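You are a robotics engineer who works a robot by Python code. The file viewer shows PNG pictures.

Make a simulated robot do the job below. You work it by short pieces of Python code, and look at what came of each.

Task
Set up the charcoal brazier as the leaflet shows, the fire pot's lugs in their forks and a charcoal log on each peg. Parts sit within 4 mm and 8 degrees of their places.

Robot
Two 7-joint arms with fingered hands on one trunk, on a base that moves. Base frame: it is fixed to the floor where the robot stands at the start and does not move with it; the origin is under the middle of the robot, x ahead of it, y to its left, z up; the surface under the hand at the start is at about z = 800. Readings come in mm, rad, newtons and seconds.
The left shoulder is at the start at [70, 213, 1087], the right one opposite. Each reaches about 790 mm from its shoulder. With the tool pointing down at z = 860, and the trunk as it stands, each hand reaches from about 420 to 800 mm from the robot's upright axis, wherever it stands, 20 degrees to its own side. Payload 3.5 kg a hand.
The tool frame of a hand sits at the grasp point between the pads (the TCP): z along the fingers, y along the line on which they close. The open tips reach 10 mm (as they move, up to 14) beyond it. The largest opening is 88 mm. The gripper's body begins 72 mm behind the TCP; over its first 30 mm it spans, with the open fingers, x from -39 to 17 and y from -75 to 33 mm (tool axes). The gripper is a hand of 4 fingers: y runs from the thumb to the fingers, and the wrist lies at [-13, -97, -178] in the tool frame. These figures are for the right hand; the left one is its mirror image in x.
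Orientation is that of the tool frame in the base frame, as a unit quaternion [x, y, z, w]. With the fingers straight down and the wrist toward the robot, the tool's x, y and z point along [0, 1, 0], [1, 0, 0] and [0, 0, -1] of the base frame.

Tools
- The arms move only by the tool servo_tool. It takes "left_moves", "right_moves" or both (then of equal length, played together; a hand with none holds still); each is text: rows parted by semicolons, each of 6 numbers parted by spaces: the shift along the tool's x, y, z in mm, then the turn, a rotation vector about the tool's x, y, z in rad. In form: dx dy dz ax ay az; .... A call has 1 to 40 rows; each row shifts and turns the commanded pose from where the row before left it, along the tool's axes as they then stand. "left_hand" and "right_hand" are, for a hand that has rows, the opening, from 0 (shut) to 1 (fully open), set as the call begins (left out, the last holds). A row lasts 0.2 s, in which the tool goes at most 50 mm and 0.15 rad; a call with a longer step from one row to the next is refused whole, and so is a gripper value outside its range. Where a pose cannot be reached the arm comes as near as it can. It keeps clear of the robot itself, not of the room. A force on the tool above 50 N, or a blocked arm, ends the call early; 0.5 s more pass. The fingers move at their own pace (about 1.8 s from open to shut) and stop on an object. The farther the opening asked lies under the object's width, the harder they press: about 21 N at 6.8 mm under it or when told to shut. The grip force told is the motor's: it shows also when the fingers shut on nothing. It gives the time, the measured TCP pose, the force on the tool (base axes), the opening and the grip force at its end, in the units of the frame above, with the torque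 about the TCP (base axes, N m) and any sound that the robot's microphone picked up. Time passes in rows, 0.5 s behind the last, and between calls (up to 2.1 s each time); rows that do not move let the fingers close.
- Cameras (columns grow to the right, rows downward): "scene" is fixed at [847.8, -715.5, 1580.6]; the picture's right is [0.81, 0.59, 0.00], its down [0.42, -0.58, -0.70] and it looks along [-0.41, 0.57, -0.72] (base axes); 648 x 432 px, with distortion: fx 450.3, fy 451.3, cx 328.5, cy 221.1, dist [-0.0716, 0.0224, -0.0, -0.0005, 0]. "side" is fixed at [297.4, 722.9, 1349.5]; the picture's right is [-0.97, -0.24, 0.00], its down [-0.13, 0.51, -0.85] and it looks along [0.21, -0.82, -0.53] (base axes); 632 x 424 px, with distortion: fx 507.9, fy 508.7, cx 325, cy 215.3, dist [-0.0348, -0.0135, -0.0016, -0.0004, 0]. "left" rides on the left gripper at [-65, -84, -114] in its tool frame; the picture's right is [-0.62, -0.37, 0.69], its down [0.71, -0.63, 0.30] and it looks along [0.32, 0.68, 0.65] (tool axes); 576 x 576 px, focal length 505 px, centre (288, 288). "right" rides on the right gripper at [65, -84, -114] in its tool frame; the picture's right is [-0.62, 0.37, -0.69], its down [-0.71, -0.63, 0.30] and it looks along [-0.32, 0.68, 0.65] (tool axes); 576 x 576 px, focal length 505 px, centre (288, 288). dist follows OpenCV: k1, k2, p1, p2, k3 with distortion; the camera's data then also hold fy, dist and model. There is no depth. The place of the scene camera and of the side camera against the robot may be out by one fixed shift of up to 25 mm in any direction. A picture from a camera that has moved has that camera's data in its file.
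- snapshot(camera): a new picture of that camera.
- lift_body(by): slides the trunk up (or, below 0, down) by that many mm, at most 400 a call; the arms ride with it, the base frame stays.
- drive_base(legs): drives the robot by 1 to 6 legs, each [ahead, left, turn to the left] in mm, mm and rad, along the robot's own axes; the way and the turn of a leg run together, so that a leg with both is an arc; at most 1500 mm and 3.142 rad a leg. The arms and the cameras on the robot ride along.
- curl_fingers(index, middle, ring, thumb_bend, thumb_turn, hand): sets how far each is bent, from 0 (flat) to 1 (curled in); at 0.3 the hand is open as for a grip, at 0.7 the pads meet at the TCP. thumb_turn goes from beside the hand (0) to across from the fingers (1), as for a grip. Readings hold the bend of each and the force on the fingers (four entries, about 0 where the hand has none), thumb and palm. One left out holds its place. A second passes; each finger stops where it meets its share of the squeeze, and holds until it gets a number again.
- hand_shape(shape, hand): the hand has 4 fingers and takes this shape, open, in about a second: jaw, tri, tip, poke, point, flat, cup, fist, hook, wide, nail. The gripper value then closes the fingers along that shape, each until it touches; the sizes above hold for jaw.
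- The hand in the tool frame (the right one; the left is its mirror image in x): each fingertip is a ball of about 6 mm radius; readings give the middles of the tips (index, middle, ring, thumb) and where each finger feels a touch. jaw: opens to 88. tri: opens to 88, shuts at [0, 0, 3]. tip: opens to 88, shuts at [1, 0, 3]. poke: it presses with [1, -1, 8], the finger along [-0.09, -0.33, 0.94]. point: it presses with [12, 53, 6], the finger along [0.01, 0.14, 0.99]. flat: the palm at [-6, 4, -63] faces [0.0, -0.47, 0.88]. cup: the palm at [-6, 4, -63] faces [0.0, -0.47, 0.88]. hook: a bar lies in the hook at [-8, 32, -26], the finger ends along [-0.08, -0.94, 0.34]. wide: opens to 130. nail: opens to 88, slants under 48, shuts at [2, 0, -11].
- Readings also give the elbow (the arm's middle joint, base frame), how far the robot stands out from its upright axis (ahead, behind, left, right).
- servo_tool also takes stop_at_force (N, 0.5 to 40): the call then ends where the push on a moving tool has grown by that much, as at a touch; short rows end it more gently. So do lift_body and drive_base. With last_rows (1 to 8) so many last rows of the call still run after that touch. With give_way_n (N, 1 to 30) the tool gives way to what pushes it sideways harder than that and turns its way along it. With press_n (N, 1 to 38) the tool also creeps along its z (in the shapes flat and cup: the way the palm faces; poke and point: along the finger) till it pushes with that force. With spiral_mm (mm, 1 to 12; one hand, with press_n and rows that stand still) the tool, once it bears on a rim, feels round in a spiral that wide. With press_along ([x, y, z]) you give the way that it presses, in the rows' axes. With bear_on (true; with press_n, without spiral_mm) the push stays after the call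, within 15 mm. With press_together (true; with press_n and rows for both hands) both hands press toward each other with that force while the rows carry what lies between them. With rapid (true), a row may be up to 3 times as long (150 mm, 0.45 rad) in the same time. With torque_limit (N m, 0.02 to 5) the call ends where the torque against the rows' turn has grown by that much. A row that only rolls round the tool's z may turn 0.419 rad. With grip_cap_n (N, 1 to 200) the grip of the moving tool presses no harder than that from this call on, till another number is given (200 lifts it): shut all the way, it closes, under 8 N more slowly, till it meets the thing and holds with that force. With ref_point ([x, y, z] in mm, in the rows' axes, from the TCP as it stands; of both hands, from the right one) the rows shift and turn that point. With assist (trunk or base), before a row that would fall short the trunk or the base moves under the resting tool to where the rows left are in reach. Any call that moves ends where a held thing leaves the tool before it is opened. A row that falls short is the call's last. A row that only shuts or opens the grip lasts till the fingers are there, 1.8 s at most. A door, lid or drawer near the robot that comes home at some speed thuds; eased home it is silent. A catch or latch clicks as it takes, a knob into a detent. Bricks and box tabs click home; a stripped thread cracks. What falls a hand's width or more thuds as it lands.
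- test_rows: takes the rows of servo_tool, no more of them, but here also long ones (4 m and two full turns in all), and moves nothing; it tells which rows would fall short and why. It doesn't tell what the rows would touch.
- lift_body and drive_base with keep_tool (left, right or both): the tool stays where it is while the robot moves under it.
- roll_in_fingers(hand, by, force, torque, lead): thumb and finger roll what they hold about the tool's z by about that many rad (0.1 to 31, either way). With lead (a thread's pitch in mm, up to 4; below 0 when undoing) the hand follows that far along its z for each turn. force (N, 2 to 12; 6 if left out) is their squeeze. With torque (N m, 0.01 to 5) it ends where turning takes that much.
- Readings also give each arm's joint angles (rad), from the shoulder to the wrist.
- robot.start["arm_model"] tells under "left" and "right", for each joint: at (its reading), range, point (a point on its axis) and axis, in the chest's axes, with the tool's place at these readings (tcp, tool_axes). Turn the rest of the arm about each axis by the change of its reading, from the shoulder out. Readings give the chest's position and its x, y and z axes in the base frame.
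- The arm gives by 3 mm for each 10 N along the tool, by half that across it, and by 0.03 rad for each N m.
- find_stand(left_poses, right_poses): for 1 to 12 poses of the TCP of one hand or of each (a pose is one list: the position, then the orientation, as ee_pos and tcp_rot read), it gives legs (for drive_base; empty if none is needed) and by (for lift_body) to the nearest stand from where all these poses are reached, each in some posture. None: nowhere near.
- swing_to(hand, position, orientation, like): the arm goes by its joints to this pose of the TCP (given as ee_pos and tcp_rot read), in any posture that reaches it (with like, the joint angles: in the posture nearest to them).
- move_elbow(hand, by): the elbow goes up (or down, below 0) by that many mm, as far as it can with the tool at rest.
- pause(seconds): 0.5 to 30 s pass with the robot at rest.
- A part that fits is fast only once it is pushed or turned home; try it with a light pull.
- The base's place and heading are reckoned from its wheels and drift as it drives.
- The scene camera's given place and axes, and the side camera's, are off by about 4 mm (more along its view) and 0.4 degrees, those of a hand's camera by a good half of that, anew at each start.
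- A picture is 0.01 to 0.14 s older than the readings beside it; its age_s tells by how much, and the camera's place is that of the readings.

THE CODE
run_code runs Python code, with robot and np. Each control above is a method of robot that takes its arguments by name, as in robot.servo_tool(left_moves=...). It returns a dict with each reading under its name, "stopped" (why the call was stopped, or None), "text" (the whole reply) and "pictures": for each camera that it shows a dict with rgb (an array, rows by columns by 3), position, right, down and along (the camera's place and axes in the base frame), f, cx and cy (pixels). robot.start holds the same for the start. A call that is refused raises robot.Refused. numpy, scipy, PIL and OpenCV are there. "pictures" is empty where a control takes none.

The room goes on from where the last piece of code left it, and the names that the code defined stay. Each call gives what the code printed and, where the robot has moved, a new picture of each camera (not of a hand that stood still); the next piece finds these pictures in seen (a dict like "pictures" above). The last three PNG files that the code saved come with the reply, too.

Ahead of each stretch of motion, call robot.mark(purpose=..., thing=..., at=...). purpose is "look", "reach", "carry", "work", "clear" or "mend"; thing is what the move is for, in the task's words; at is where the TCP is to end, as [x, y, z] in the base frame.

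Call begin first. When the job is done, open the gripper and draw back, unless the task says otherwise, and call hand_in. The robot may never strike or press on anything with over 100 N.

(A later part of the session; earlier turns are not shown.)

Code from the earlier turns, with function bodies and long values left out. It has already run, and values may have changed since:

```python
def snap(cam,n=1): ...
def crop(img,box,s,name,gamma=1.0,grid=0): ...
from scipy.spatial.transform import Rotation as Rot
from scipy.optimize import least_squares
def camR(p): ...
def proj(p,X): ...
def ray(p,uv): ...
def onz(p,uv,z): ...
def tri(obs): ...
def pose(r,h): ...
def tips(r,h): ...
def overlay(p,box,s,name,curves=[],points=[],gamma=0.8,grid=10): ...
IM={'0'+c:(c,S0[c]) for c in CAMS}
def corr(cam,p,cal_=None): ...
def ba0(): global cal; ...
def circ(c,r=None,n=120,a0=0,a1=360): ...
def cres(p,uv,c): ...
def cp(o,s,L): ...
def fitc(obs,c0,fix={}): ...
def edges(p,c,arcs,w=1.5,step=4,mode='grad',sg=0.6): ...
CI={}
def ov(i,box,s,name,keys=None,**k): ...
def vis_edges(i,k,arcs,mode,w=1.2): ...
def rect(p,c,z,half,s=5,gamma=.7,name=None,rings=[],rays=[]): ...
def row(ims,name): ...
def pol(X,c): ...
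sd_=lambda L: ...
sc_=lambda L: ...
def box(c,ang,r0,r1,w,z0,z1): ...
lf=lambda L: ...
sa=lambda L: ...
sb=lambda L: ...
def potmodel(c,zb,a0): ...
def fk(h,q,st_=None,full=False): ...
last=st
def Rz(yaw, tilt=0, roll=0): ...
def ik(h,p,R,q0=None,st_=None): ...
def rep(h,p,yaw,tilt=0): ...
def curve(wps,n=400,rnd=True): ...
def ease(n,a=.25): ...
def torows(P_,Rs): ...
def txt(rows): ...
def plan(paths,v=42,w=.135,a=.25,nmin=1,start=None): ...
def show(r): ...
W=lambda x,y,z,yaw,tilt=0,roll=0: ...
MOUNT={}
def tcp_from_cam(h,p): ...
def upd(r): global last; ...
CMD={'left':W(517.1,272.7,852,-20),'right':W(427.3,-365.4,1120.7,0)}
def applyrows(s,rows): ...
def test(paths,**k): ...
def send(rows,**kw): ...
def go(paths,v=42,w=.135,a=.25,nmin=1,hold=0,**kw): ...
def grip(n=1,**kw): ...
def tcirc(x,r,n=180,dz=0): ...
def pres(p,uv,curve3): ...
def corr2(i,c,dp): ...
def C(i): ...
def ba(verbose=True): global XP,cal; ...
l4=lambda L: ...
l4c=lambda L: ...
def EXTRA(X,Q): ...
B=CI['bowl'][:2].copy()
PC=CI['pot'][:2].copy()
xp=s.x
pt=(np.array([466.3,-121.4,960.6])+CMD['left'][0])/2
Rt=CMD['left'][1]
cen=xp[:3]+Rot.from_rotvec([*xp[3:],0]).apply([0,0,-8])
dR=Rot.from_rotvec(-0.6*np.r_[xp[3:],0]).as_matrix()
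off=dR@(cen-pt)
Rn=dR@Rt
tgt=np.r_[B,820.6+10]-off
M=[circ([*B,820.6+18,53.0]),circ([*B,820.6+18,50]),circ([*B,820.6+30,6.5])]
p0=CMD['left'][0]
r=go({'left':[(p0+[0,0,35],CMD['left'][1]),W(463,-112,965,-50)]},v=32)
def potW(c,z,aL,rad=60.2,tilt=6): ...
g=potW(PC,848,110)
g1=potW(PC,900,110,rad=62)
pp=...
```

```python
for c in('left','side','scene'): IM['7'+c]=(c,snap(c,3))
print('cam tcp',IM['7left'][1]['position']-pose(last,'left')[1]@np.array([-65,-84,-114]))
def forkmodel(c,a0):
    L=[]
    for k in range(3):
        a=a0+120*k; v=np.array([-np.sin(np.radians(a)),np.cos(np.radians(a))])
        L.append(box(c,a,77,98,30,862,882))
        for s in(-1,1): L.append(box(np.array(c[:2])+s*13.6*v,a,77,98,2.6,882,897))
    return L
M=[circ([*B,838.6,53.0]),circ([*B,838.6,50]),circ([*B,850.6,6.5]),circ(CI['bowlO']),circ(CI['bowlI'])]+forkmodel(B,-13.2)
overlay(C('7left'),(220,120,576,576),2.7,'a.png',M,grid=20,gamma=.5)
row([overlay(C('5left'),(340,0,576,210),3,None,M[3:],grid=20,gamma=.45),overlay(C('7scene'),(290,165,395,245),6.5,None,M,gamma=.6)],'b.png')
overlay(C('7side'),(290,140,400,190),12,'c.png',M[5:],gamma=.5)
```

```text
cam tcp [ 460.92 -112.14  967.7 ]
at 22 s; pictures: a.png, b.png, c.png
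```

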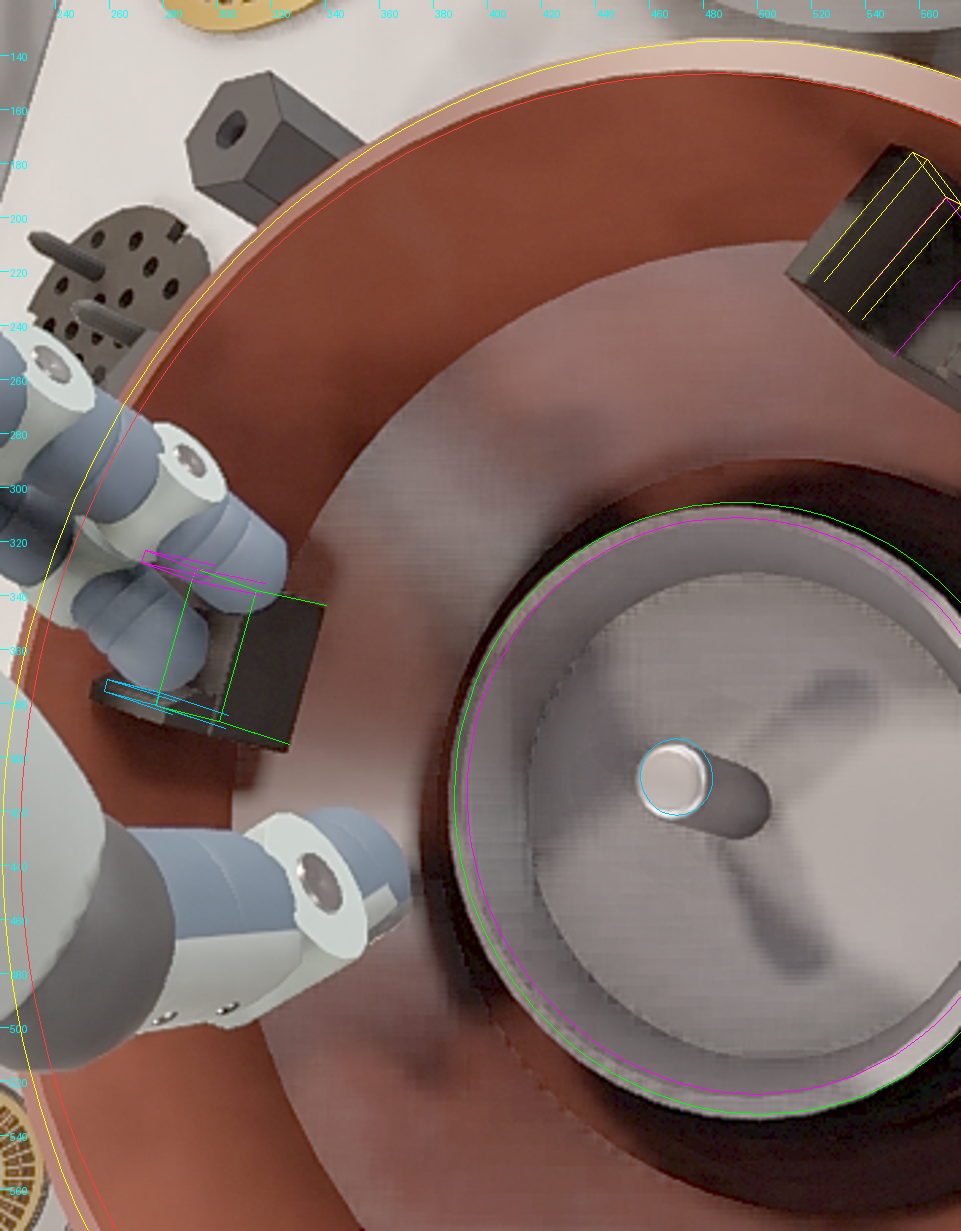

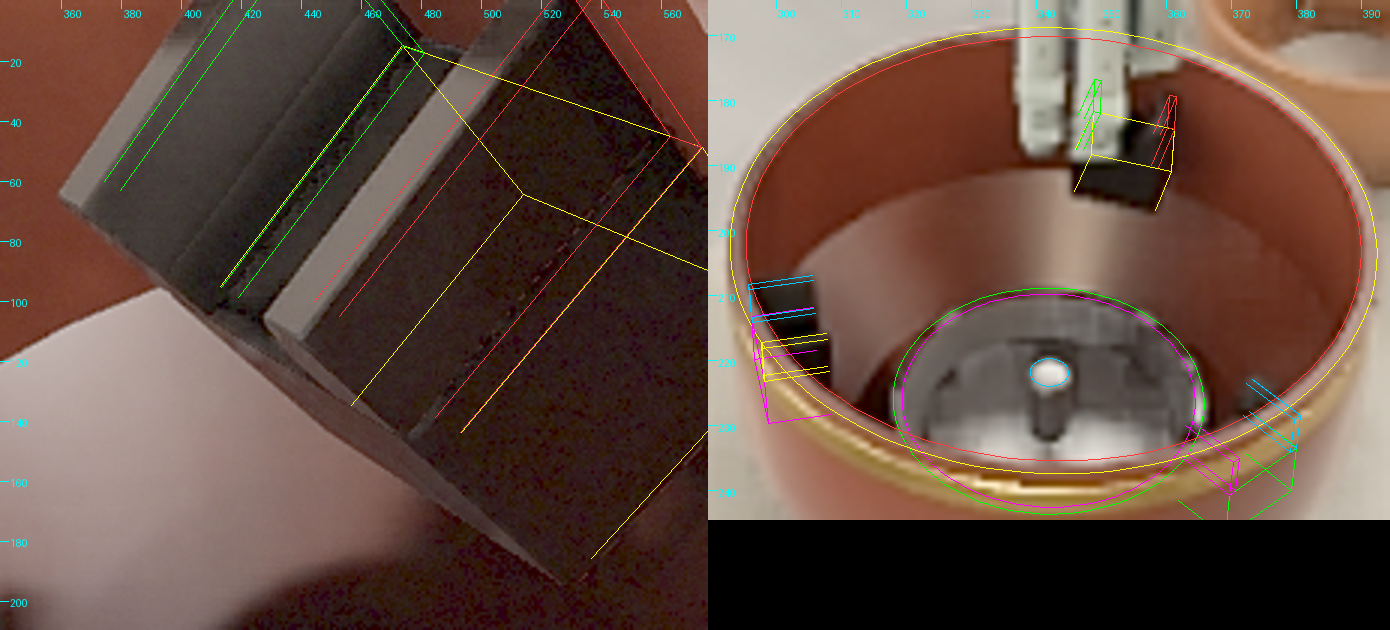

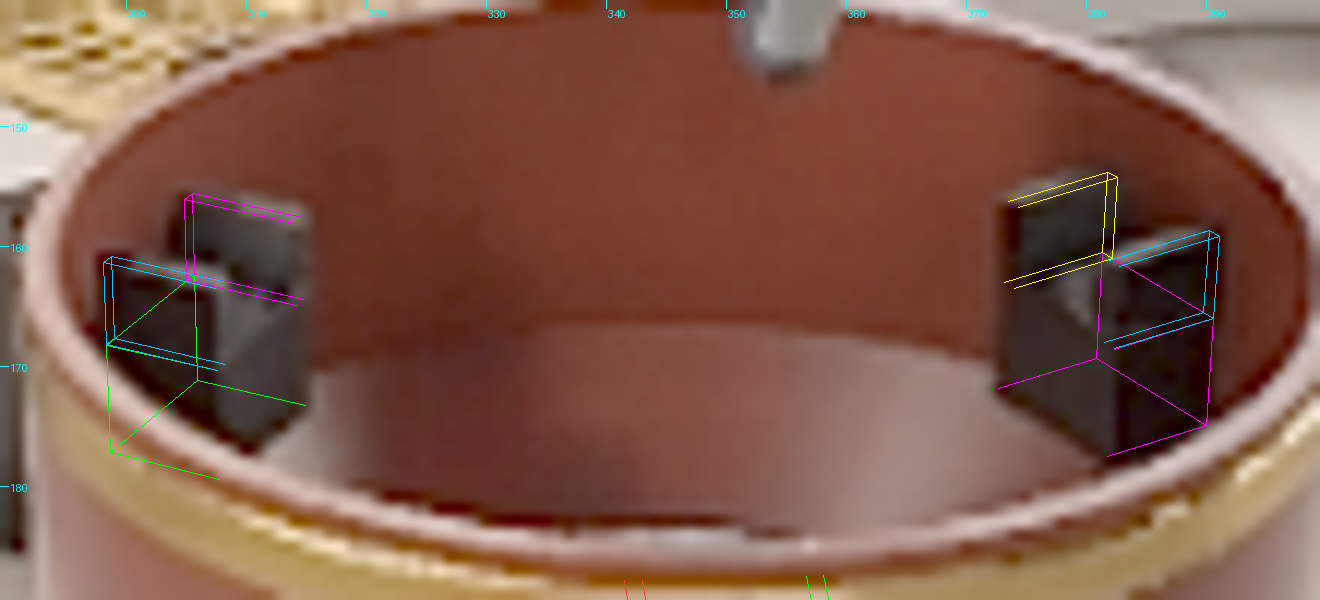

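```python
CMD['left']=(CMD['left'][0]+[-1,0,.7],CMD['left'][1]); CMD['right']=W(427,-365.6,1120.2,0)
g1=potW(PC,884,110,rad=61)
pp={'left':[W(445,70,985,-60,3),W(430,165,945,-70,6),g1['left']],'right':[W(455,-210,1040,50,3),W(474,20,965,105,6),g1['right']]}
rows=plan(pp,start=CMD,v=42)
sl,sr=CMD['left'],CMD['right']
for a,b in zip(rows['left'],rows['right']):
    sl=applyrows(sl,[a]); sr=applyrows(sr,[b]); print(sl[0].round(),sr[0].round(),round(np.linalg.norm(sl[0]-sr[0])))
robot.mark(purpose='reach',thing='fire pot',at=g1['right'][0].tolist())
r=upd(robot.hand_shape(shape='tri',hand='right'))
r=go(pp,left_hand=0.3,right_hand=0.3,hold=2)
print(r['right_fingertips'],r['left_fingertips'])
```

```text
[ 462. -107.  967.] [ 428. -361. 1117.] 297
[461. -97. 970.] [ 430. -353. 1112.] 294
[460. -84. 973.] [ 433. -340. 1104.] 289
[459. -67. 976.] [ 437. -324. 1095.] 283
[457. -47. 980.] [ 441. -303. 1083.] 277
[455. -25. 982.] [ 445. -279. 1071.] 269
[453.  -3. 984.] [ 449. -254. 1059.] 262
[451.  19. 985.] [ 453. -227. 1047.] 254
[449.  40. 985.] [ 456. -200. 1036.] 245
[446.  61. 985.] [ 460. -168. 1027.] 234
[443.  83. 984.] [ 463. -134. 1019.] 221
[439. 108. 979.] [ 467.  -98. 1011.] 211
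[435. 133. 970.] [ 470.  -62. 1002.] 201
[432. 153. 959.] [472. -29. 992.] 190
[430. 164. 946.] [474.   0. 978.] 173
[430. 168. 932.] [474.  22. 963.] 155
[430. 170. 915.] [474.  37. 939.] 142
[430. 171. 901.] [473.  47. 914.] 132
[430. 172. 890.] [473.  54. 895.] 125
[431. 172. 884.] [472.  57. 884.] 122
t 23.2 stopped None
left [ 459.2 -112.2  966.6] yaw -49.7 z [-0.003, 0.003, -1.0] F [0.6, 0.7, 0.2] M [0.02, -0.01, -0.01] w 26.5 gf 0.1 [0.1, 0.1, 0.1, 0.0, 0.0, 0.1]
right [ 426.3 -366.3 1119.4] yaw 0.0 z [-0.004, 0.001, -1.0] F [0.2, -0.1, 0.7] M [-0.03, 0.0, 0.02] w 86.5 gf 0.1 [0.0, 0.1, 0.1, 0.0, 0.0, 0.0]
t 28.3 stopped None
left [432.  173.7 883.8] yaw -69.7 z [0.034, -0.097, -0.995] F [0.3, -0.8, 0.8] M [0.0, 0.0, 0.0] w 26.5 gf 0.1 [0.0, 0.0, 0.1, 0.0, 0.1, 0.0]
right [470.8  55.7 887.6] yaw 110.2 z [-0.038, 0.099, -0.994] F [-0.1, -0.6, -0.5] M [-0.01, -0.05, 0.04] w 25.1 gf 0.1 [0.0, 0.0, 0.0, 0.1, 0.0, 0.1]
   left meas-cmd [ 1.39  2.04 -0.2 ] [0.03 0.15 0.3 ] q [2.414, 0.946, 0.466, 2.11, 0.262, -0.328, -1.611]
   right meas-cmd [-1.53 -1.32  3.6 ] [0.04 0.1  0.19] q [2.122, -0.246, 0.023, 1.283, -1.105, -0.569, -0.948]
[[7.5, 19.2, 2.5], [-7.4, 19.4, 3.7], [-20.1, -6.7, -46.5], [0.4, -19.9, 2.7]] [[-6.8, 19.2, 2.9], [7.8, 19.9, 3.6], [21.1, -6.2, -46.2], [0.4, -19.9, 2.8]]
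at 28 s; pictures: scene, right, left, side
```

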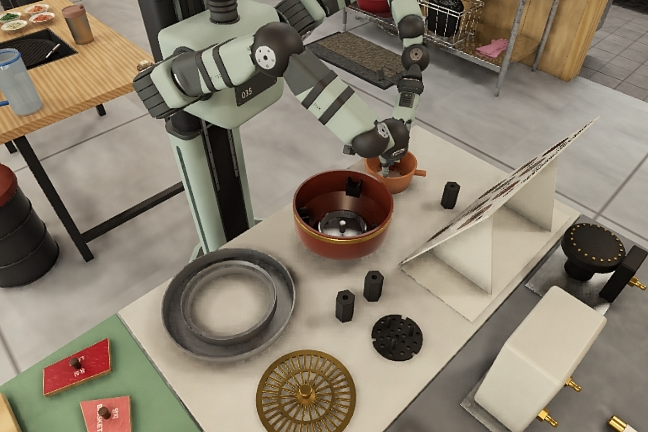

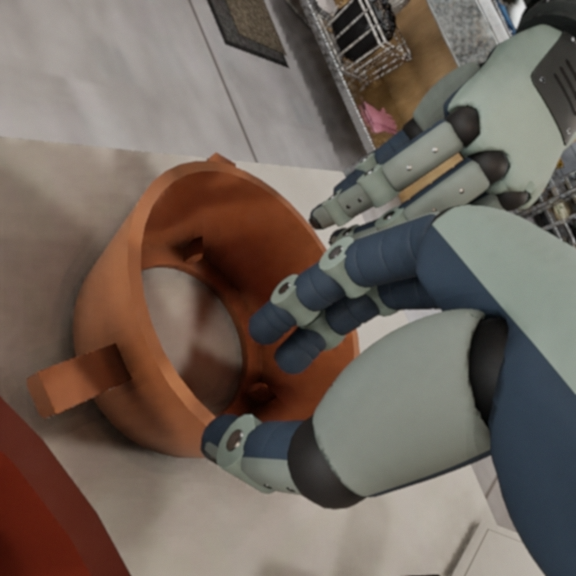

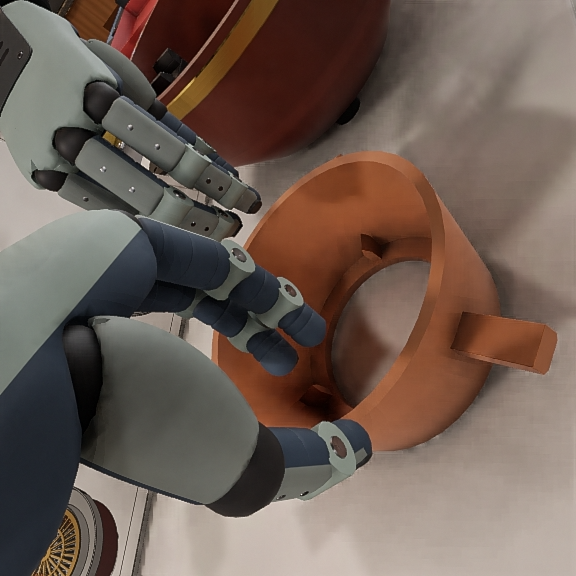

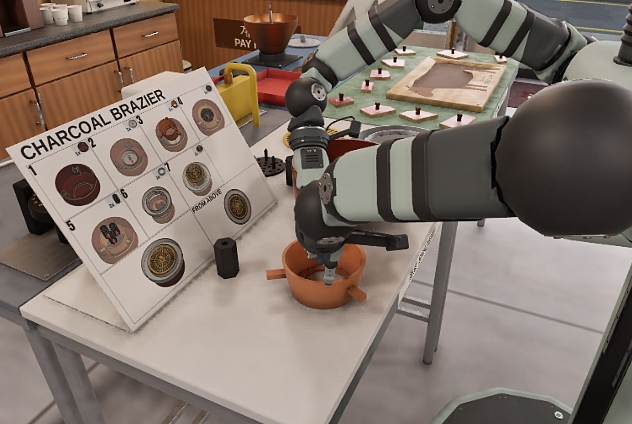

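```python
for c in('left','right','side','scene'): IM['8'+c]=(c,snap(c,2))
def camtcp(h,p): 
    Rm=MOUNT[h][1]; R=camR(p)@Rm.T; return p['position']-R@np.array([65 if h=='right' else -65,-84,-114])
for h in('left','right'): print(h,camtcp(h,IM['8'+h][1]),CMD[h][0],last[h+'_ee_pos'])
print(fk('right',last['right_joint angles'],full=True)[2][3:], IM['8right'][1]['position'])
M=potmodel(PC,799.3,23.5)
overlay(C('8left'),(200,130,576,470),3,'a.png',M,grid=20,gamma=.7,points=tips(last,'left'))
overlay(C('8right'),(10,130,386,470),3,'b.png',M,grid=20,gamma=.7,points=tips(last,'right'))
```

```text
left [432.56 172.4  885.22] [430.61 171.66 884.  ] [432.0, 173.7, 883.8]
right [471.5   56.63 887.62] [472.33  57.02 884.  ] [470.8, 55.7, 887.6]
[[ 329.83 -139.17 1212.73]
 [ 510.56 -112.78 1083.89]
 [ 520.17  -47.21 1054.89]
 [ 507.14  -12.03 1014.72]] [443.4 -55.3 992.3]
at 28 s; pictures: a.png, b.png
```

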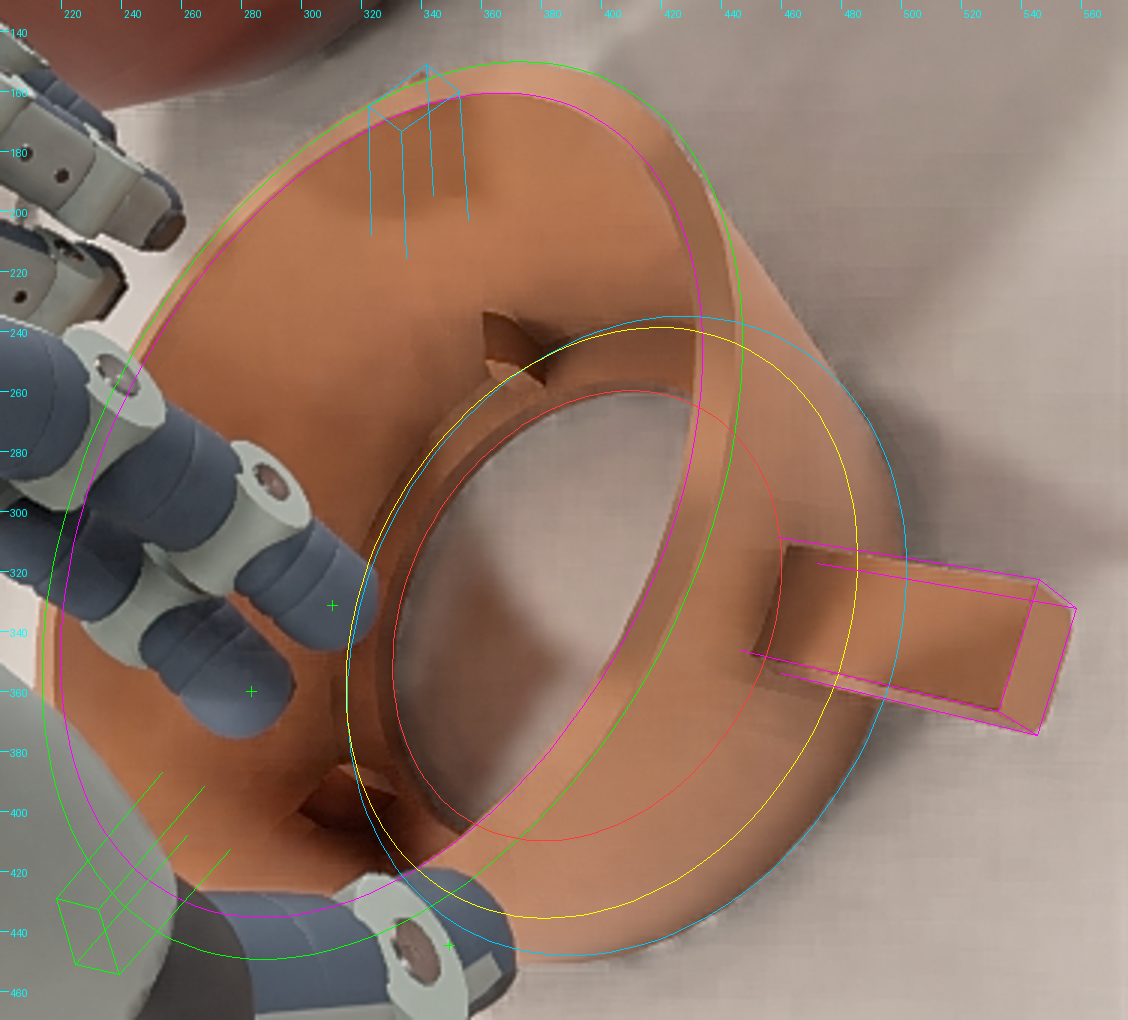

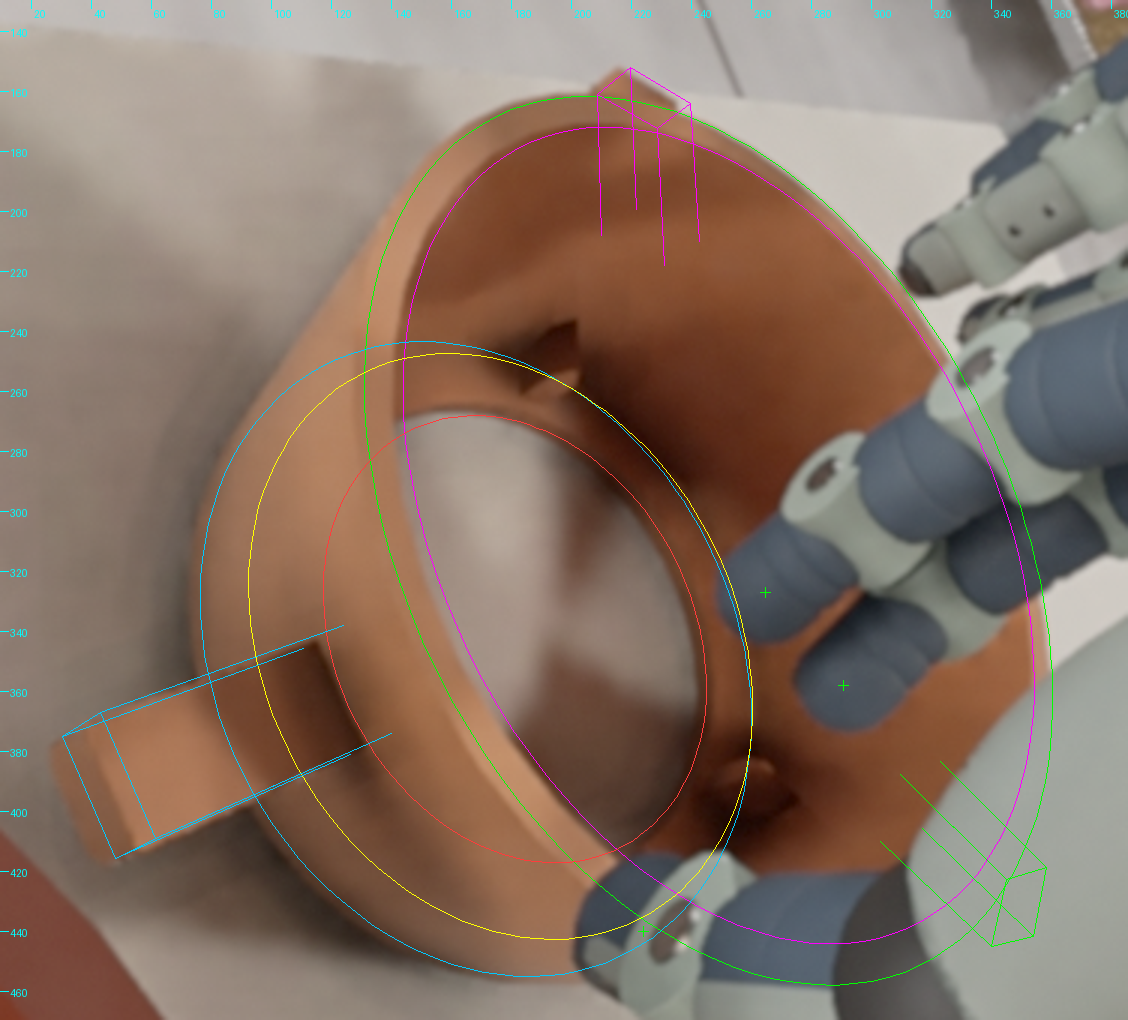

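```python
def sync(h,pic=None,k=1.0):
    p,R=pose(last,h)
    if pic is not None: p=(p+camtcp(h,pic))/2
    CMD[h]=(CMD[h][0]+k*(p-CMD[h][0]),CMD[h][1])
for h in('left','right'): sync(h,IM['8'+h][1],.9)
g=potW(PC,848.5,110)
robot.mark(purpose='reach',thing='fire pot',at=g['right'][0].tolist())
r=go({h:[(g[h][0]+[0,0,18],g[h][1]),g[h]] for h in g},v=8,stop_at_force=5)
ok=not r['stopped'] and all(np.linalg.norm(pose(r,h)[0][:2]-g[h][0][:2])<3 for h in g)
IM['9left']=('left',snap('left')); IM['9right']=('right',snap('right'))
row([overlay(C('9left'),(200,130,576,470),1.8,None,M,grid=20,gamma=.7),overlay(C('9right'),(10,130,386,470),1.8,None,M,grid=20,gamma=.7)],'a.png')
print(ok,[camtcp(h,IM['9'+h][1])-g[h][0] for h in g])
```

```text
t 30.5 stopped None
left [429.6 170.  848.8] yaw -69.7 z [0.034, -0.097, -0.995] F [0.0, 0.4, -1.1] M [0.0, 0.0, 0.01] w 26.5 gf 0.0 [0.1, 0.0, 0.0, 0.1, 0.0, 0.0]
right [472.3  57.4 847.2] yaw 110.2 z [-0.038, 0.099, -0.994] F [-0.4, 0.1, 0.5] M [-0.04, -0.05, 0.01] w 25.1 gf 0.0 [0.1, 0.0, 0.0, 0.1, 0.0, 0.1]
   left meas-cmd [-1.28 -0.91  0.3 ] [0.03 0.15 0.3 ] q [2.307, 0.929, 0.452, 2.098, 0.197, -0.264, -1.663]
   right meas-cmd [ 0.24 -0.37 -1.3 ] [0.04 0.1  0.19] q [2.035, -0.244, 0.033, 1.267, -1.033, -0.548, -1.026]
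True [array([ 0.07, -0.43, -0.35]), array([ 1.33,  0.15, -0.02])]
at 30 s; pictures: scene, right, left, side, a.png
```

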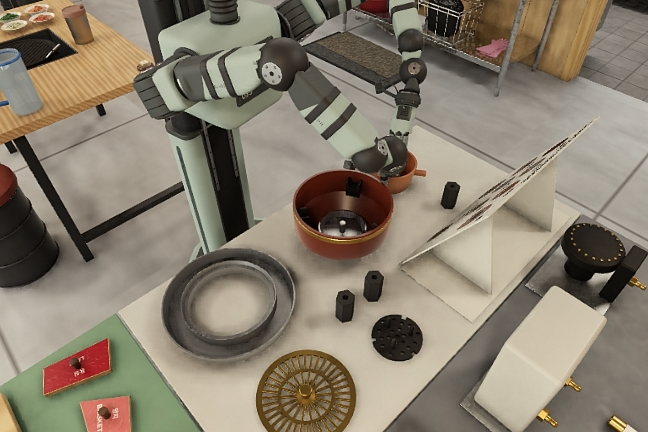

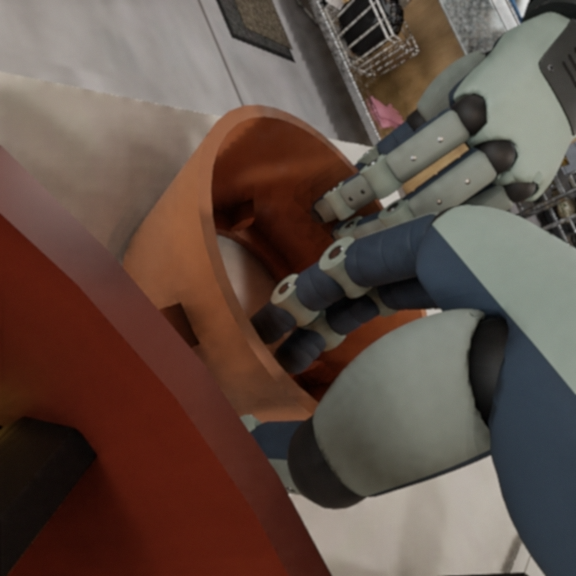

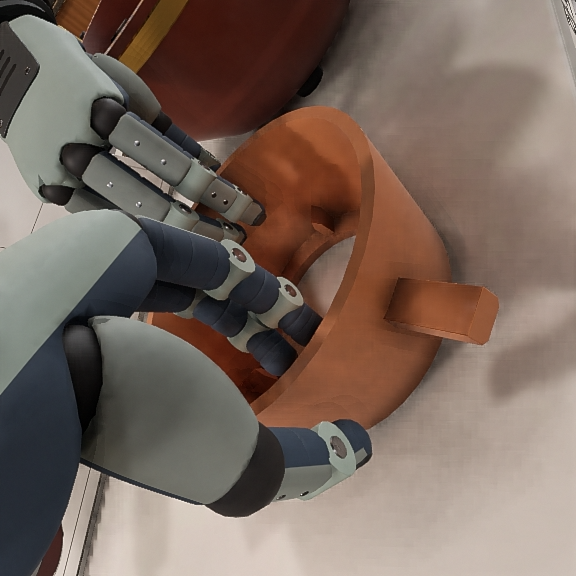

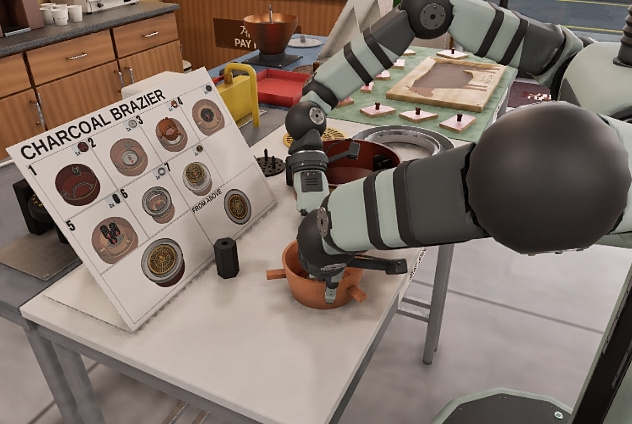

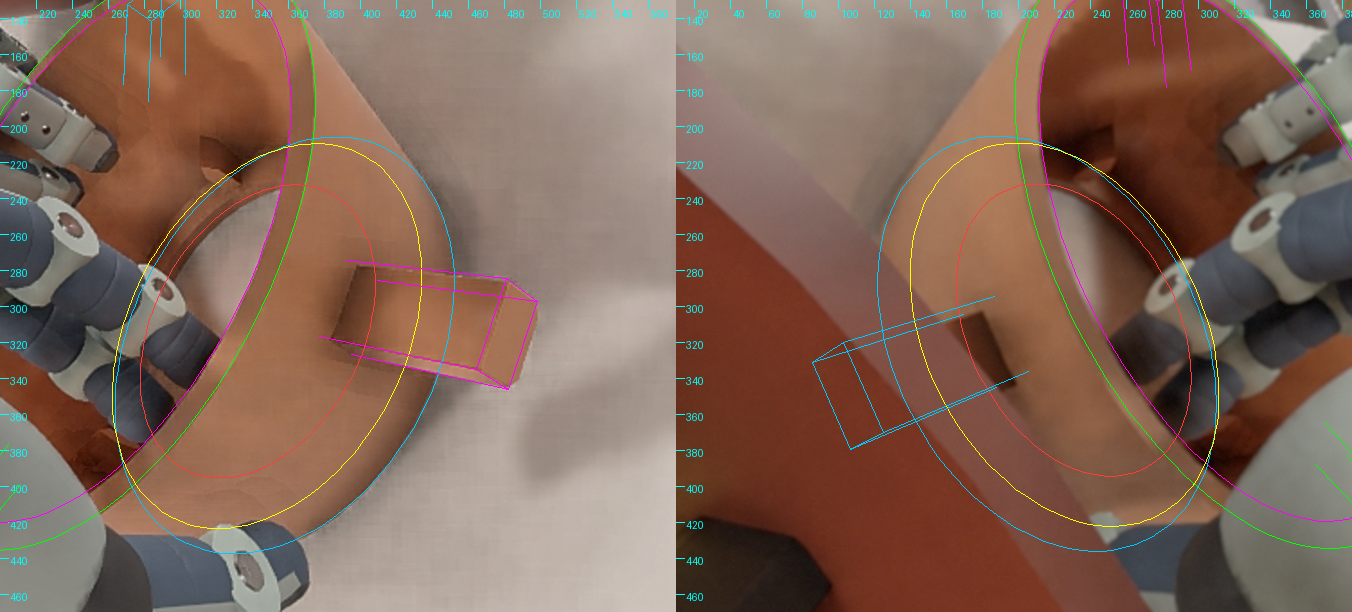

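```python
def rigid(hands,o0,wps):
    # o0=(p,R) object pose now; wps object waypoints; returns curves for each hand
    cv=curve([o0]+wps); out={}
    for h in hands:
        dp=o0[1].T@(CMD[h][0]-o0[0]); dR=Rot.from_matrix(o0[1].T@CMD[h][1])
        out[h]=(lambda u,dp=dp,dR=dR:(lambda P_,Rs:(P_+Rs.apply(dp),Rs*dR))(*cv(u)))
    return out
O=lambda x,y,z,a=0:(np.array([x,y,z],float),Rot.from_euler('z',a,degrees=True).as_matrix())
LR=('left','right')
test(rigid(LR,O(*PC,799.3),[O(PC[0],PC[1],880),O(453,85,938,-5),O(460,-20,945,-22),O(*B,930,-36.6),O(*B,850,-36.6)]),v=28)
r=grip(left_hand=0.0,right_hand=0.0,grip_cap_n=16); print(r['left_fingertips'],r['right_fingertips'])
if r['left_finger_force']>8 and r['right_finger_force']>8:
    robot.mark(purpose='carry',thing='fire pot',at=(CMD['right'][0]+[0,0,60]).tolist())
    r=go(rigid(LR,O(*PC,799.3),[O(*PC,859.3)]),v=16); print(r['left_fingertips'],r['right_fingertips'])
```

```text
27 rows: every row is in reach
left fingertips at the last pose, as now bent (base frame): [[470.0, -82.0, 897.0], [484.0, -87.0, 897.0], [506.0, -61.0, 943.0], [488.0, -47.0, 893.0]]
right fingertips at the last pose, as now bent (base frame): [[446.0, -159.0, 897.0], [460.0, -162.0, 897.0], [465.0, -195.0, 943.0], [442.0, -198.0, 893.0]]
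t 32.0 stopped None
left [430.3 170.1 849.3] yaw -69.7 z [0.034, -0.099, -0.994] F [0.3, -1.6, 1.7] M [0.0, -0.03, -0.05] w 1.9 gf 13.7 [0.7, 2.2, 0.0, 0.1, 1.7, 0.0]
right [472.9  58.2 847.5] yaw 110.1 z [-0.04, 0.098, -0.994] F [0.2, -0.7, 0.5] M [0.03, 0.02, -0.03] w 1.3 gf 15.8 [6.4, 4.8, 0.1, 0.0, 10.5, 0.0]
   left meas-cmd [-0.58 -0.81  0.8 ] [-0.08  0.13  0.29] q [2.307, 0.929, 0.454, 2.096, 0.197, -0.265, -1.662]
   right meas-cmd [ 0.84  0.43 -1.  ] [0.02 0.22 0.09] q [2.035, -0.244, 0.035, 1.264, -1.031, -0.55, -1.025]
[[-8.1, 7.0, 3.7], [8.6, 6.0, 3.7], [21.1, -6.2, -46.2], [0.0, -9.9, 3.2]] [[7.2, 5.5, 3.8], [-7.6, 6.2, 2.3], [-20.5, -6.3, -47.3], [0.0, -7.5, 2.3]]
t 33.5 stopped None
left [429.2 168.7 909.6] yaw -69.6 z [0.032, -0.1, -0.994] F [1.1, 2.1, -1.0] M [0.0, 0.01, 0.1] w 0.0 gf 16.4 [12.7, 4.4, 0.0, 0.0, 17.1, 0.1]
right [471.9  59.  907.4] yaw 110.3 z [-0.04, 0.098, -0.994] F [0.0, -0.9, -1.2] M [0.04, 0.02, 0.08] w 1.4 gf 16.5 [7.0, 8.2, 0.1, 0.1, 16.3, 0.0]
   left meas-cmd [-1.68 -2.21  1.1 ] [-0.1   0.25  0.4 ] q [2.489, 0.955, 0.49, 2.129, 0.312, -0.365, -1.562]
   right meas-cmd [-0.16  1.23 -1.1 ] [0.02 0.21 0.31] q [2.164, -0.215, 0.077, 1.29, -1.079, -0.621, -0.934]
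[[-10.5, 4.7, 4.4], [7.0, 6.3, 2.0], [21.3, -4.2, -54.1], [-0.9, -8.3, 3.3]] [[4.9, 4.9, 3.9], [-9.8, 6.5, 2.7], [-21.0, -4.2, -54.4], [-1.9, -6.6, 2.4]]
at 33 s; pictures: scene, right, left, side
```

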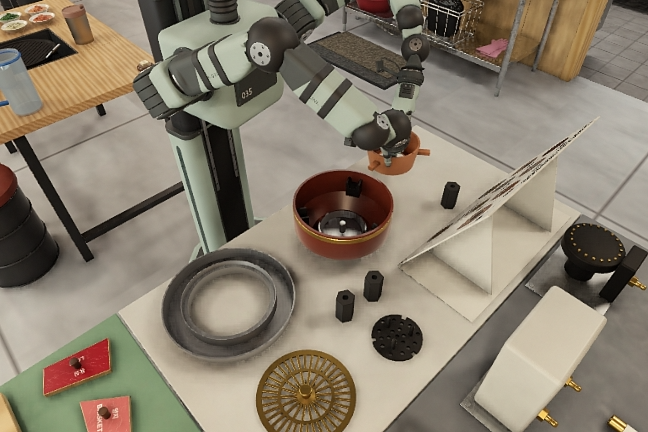

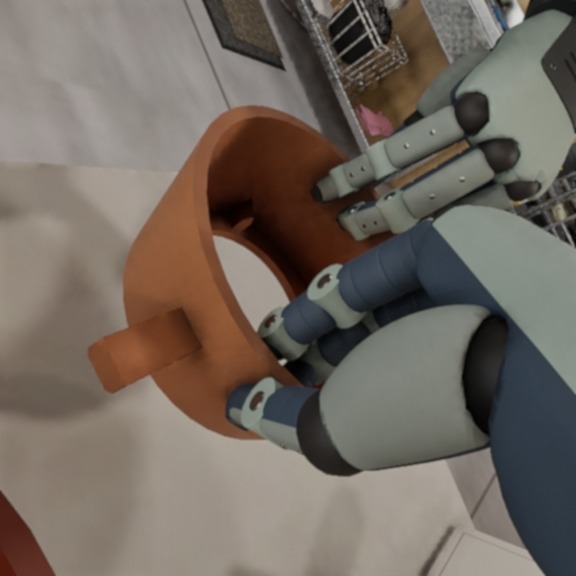

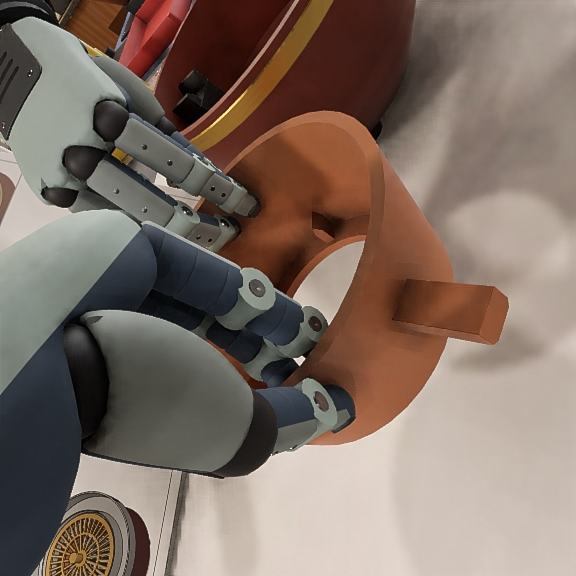

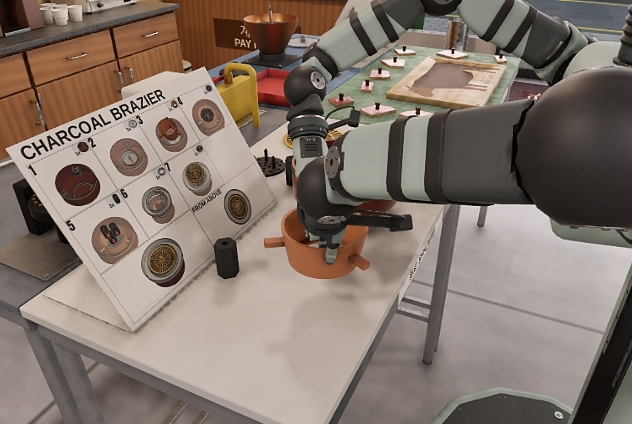

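```python
wp=[O(PC[0]+1,PC[1]-6,910,-1),O(454,70,940,-7),O(461,-50,944,-26),O(B[0],B[1]+6,930,-35),O(*B,905,-36.6),O(*B,880,-36.6)]
pa=rigid(LR,O(*PC,859.3),wp)
robot.mark(purpose='carry',thing='fire pot',at=pa['right'](np.array([1.]))[0][0].tolist())
r=go(pa,v=26,hold=2); print(r['left_fingertips'],r['right_fingertips'])
for c in('left','right','side','scene'): IM['10'+c]=(c,snap(c,2))
M=potmodel(B,880,-13.1)+forkmodel(B,-13.1)+[circ(CI['bowlI'])]
row([overlay(C('10left'),(220,60,576,470),1.9,None,M,grid=20,gamma=.6),overlay(C('10right'),(0,60,356,470),1.9,None,M,grid=20,gamma=.6)],'a.png')
row([overlay(C('10side'),(290,120,405,200),6,None,M,gamma=.6),overlay(C('10scene'),(290,150,395,245),6.5,None,M,gamma=.6)],'b.png')
```

```text
t 38.9 stopped None
left [483.3 -64.6 926.5] yaw -106.6 z [-0.034, -0.098, -0.995] F [-0.4, -0.9, -1.4] M [-0.02, 0.04, -0.02] w 0.7 gf 16.5 [11.2, 7.4, 0.0, 0.0, 15.3, 0.0]
right [ 447.6 -179.4  928.2] yaw 73.5 z [0.029, 0.105, -0.994] F [1.0, 0.4, -2.0] M [0.04, -0.01, -0.01] w 0.3 gf 16.3 [8.6, 6.2, 0.0, 0.1, 14.7, 0.1]
   left meas-cmd [ 0.24 -0.25 -2.7 ] [ 0.13  0.26 -0.  ] q [2.07, 0.166, 0.864, 1.414, 0.086, -0.831, -1.559]
   right meas-cmd [-1.06  0.33 -1.  ] [0.26 0.02 0.13] q [2.513, 0.11, -0.414, 1.965, -1.019, -0.4, -1.185]
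[[-1.0, 4.0, 3.0], [8.1, 5.7, 3.3], [21.6, -3.8, -55.3], [3.3, -7.5, 1.8]] [[5.1, 4.7, 2.9], [-9.2, 4.8, 3.1], [-20.6, -2.8, -55.1], [-1.2, -7.4, 3.2]]
at 39 s; pictures: scene, right, left, side, a.png, b.png
```

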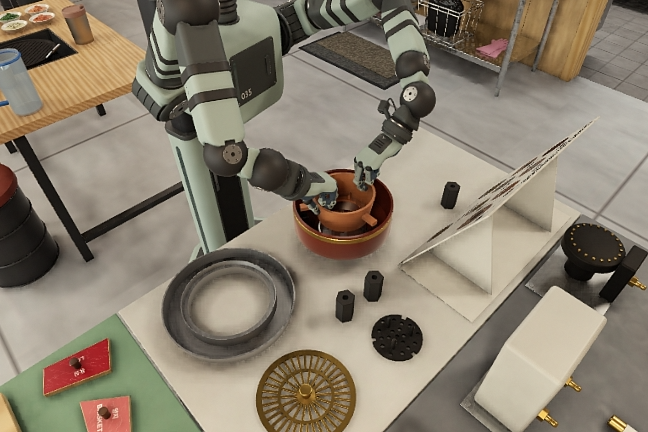

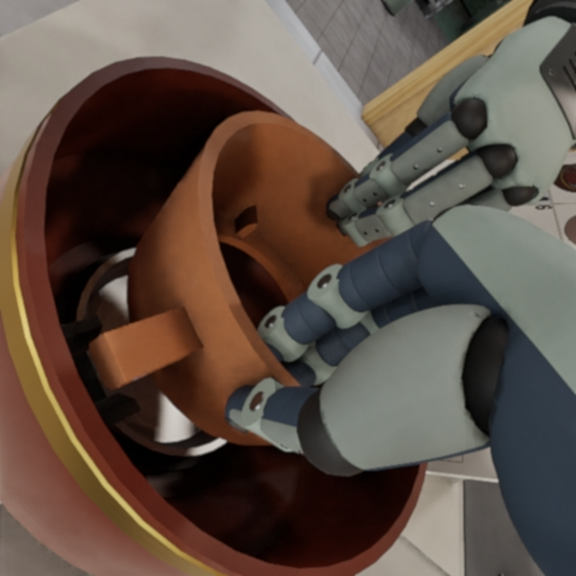

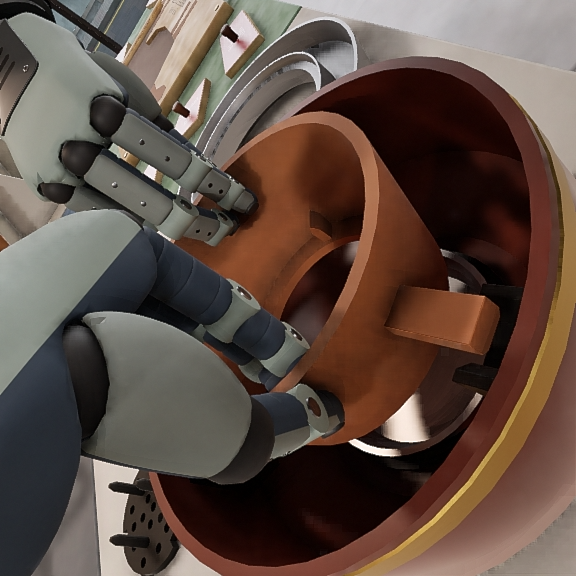

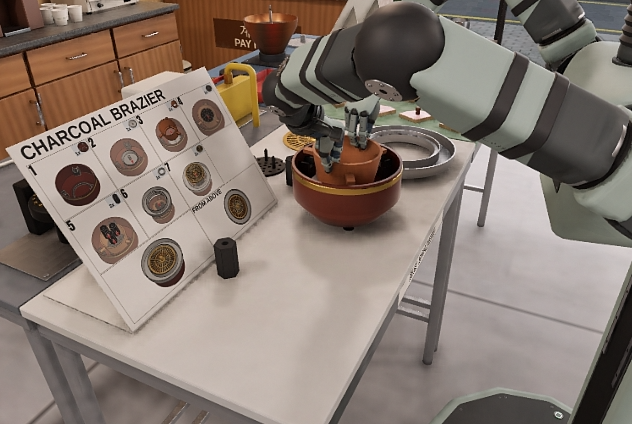

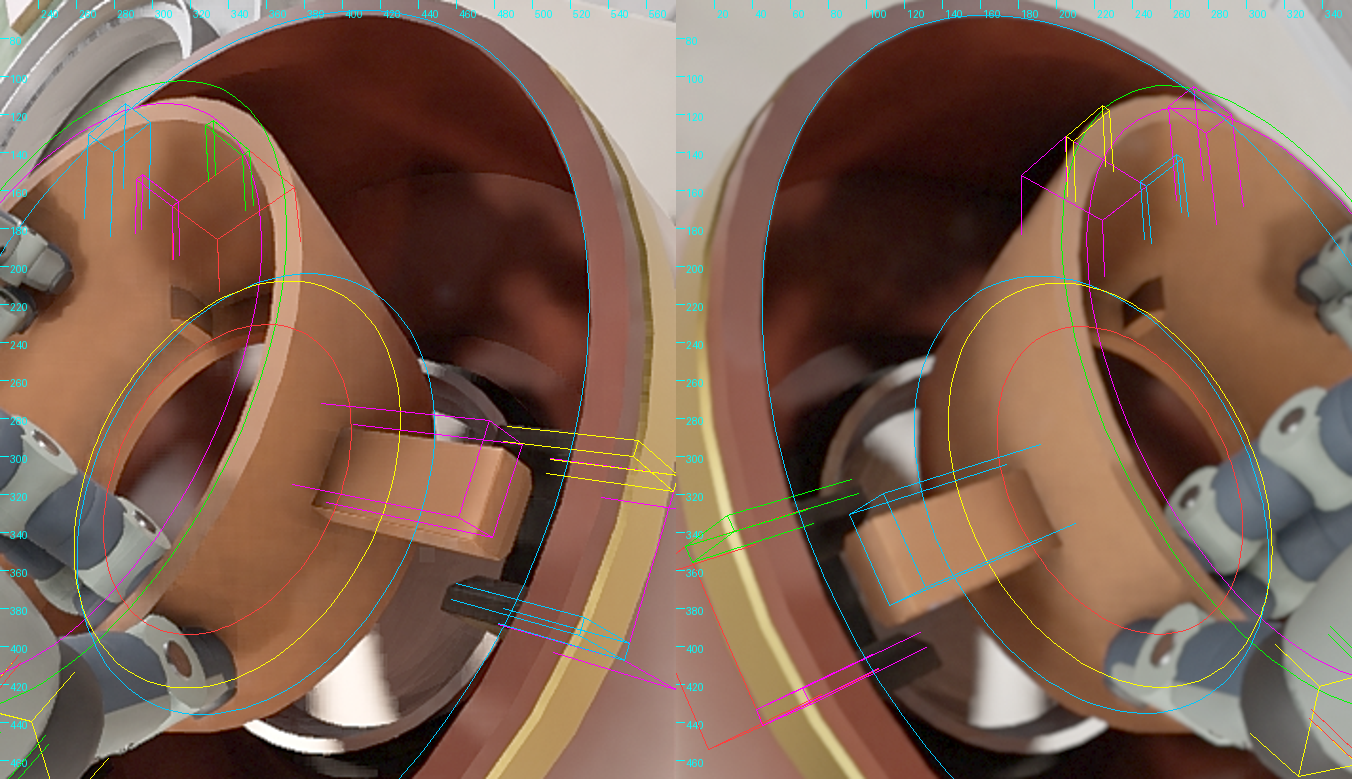

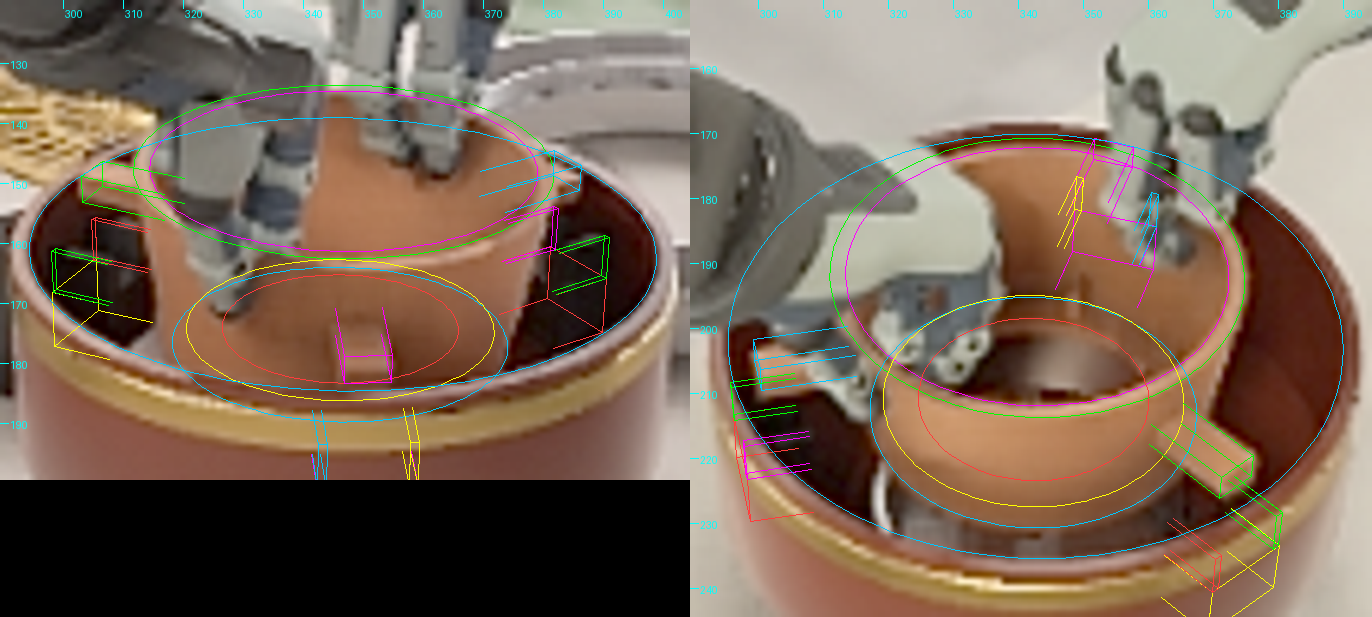

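```python
def T6(x,P_): return Rot.from_rotvec(x[3:6]).apply(P_)+x[:3]
def lugc(a,s,z): 
    a=np.radians(a); return np.array([90.5*np.cos(a)-s*7*np.sin(a),90.5*np.sin(a)+s*7*np.cos(a),z])
L10=lambda L:cp((220,60),1.9,L); R10=lambda L:cp((0,60),1.9,np.array(L)-[676,0])
S10=lambda L:cp((290,120),6,L); C10=lambda L:cp((290,150),6.5,np.array(L)-[690,0])
a0=-13.1
obsP=[('10left',lugc(a0+120,1,42),L10((504,447))),('10left',lugc(a0+120,-1,42),L10((475,541))),('10left',lugc(a0+120,1,33),L10((531,470))),('10left',lugc(a0+120,-1,33),L10((503,561))),
('10right',lugc(a0+240,-1,33),R10((843,545))),('10right',lugc(a0+240,1,33),R10((885,623))),('10scene',lugc(a0,-1,33),C10((1219,501))),('10scene',lugc(a0,1,33),C10((1252,480)))]
obsC=[('10left',65.4,L10([(200,96),(280,140),(301,260),(270,420)])),('10left',60.4,L10([(180,119),(250,150),(274,270),(245,410)])),
('10right',65.4,R10([(1160,95),(1080,135),(1052,250)])),('10right',60.4,R10([(1170,118),(1105,150),(1080,260),(1110,400),(1190,535)]))]
def f(x):
    r=[(proj(C(i),T6(x,P_))[0]-uv)/(2 if 'scene' not in i else .6) for i,P_,uv in obsP]
    r+=[pres(C(i),uv,T6(x,circ([0,0,61,rr],n=240)))/2 for i,rr,uv in obsC]
    return np.concatenate(r)
s=least_squares(f,np.r_[B,878,0,0,0],x_scale=[1,1,1,.02,.02,.02],loss='soft_l1'); x=s.x
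print(x[:3],np.degrees(x[3:]),s.fun); print('lug-level centre - B',T6(x,np.array([0,0,35.]))[:2]-B)
M=[T6(x,m) for m in potmodel([0,0],0,a0)]
row([overlay(C('10left'),(220,60,576,470),1.9,None,M,grid=20,gamma=.6),overlay(C('10right'),(0,60,356,470),1.9,None,M,grid=20,gamma=.6)],'a.png')
row([overlay(C('10side'),(290,120,405,200),6,None,M,gamma=.6),overlay(C('10scene'),(290,150,395,245),6.5,None,M,gamma=.6)],'b.png')
```

```text
[ 467.9  -123.42  877.79] [-1.58 -1.46 -0.42] [-0.28 -0.4  -1.12 -0.45  0.13 -0.33 -0.52 -0.49  0.91 -5.95  0.66 -3.07  0.44 -0.26  0.23 -0.3   0.19 -1.08  0.94  0.06  0.59 -0.87  1.16  0.86 -1.5  -0.27
  0.04 -1.05 -0.28  0.79  0.28  1.45]
lug-level centre - B [ 1.16 -0.41]
at 39 s; pictures: a.png, b.png
```

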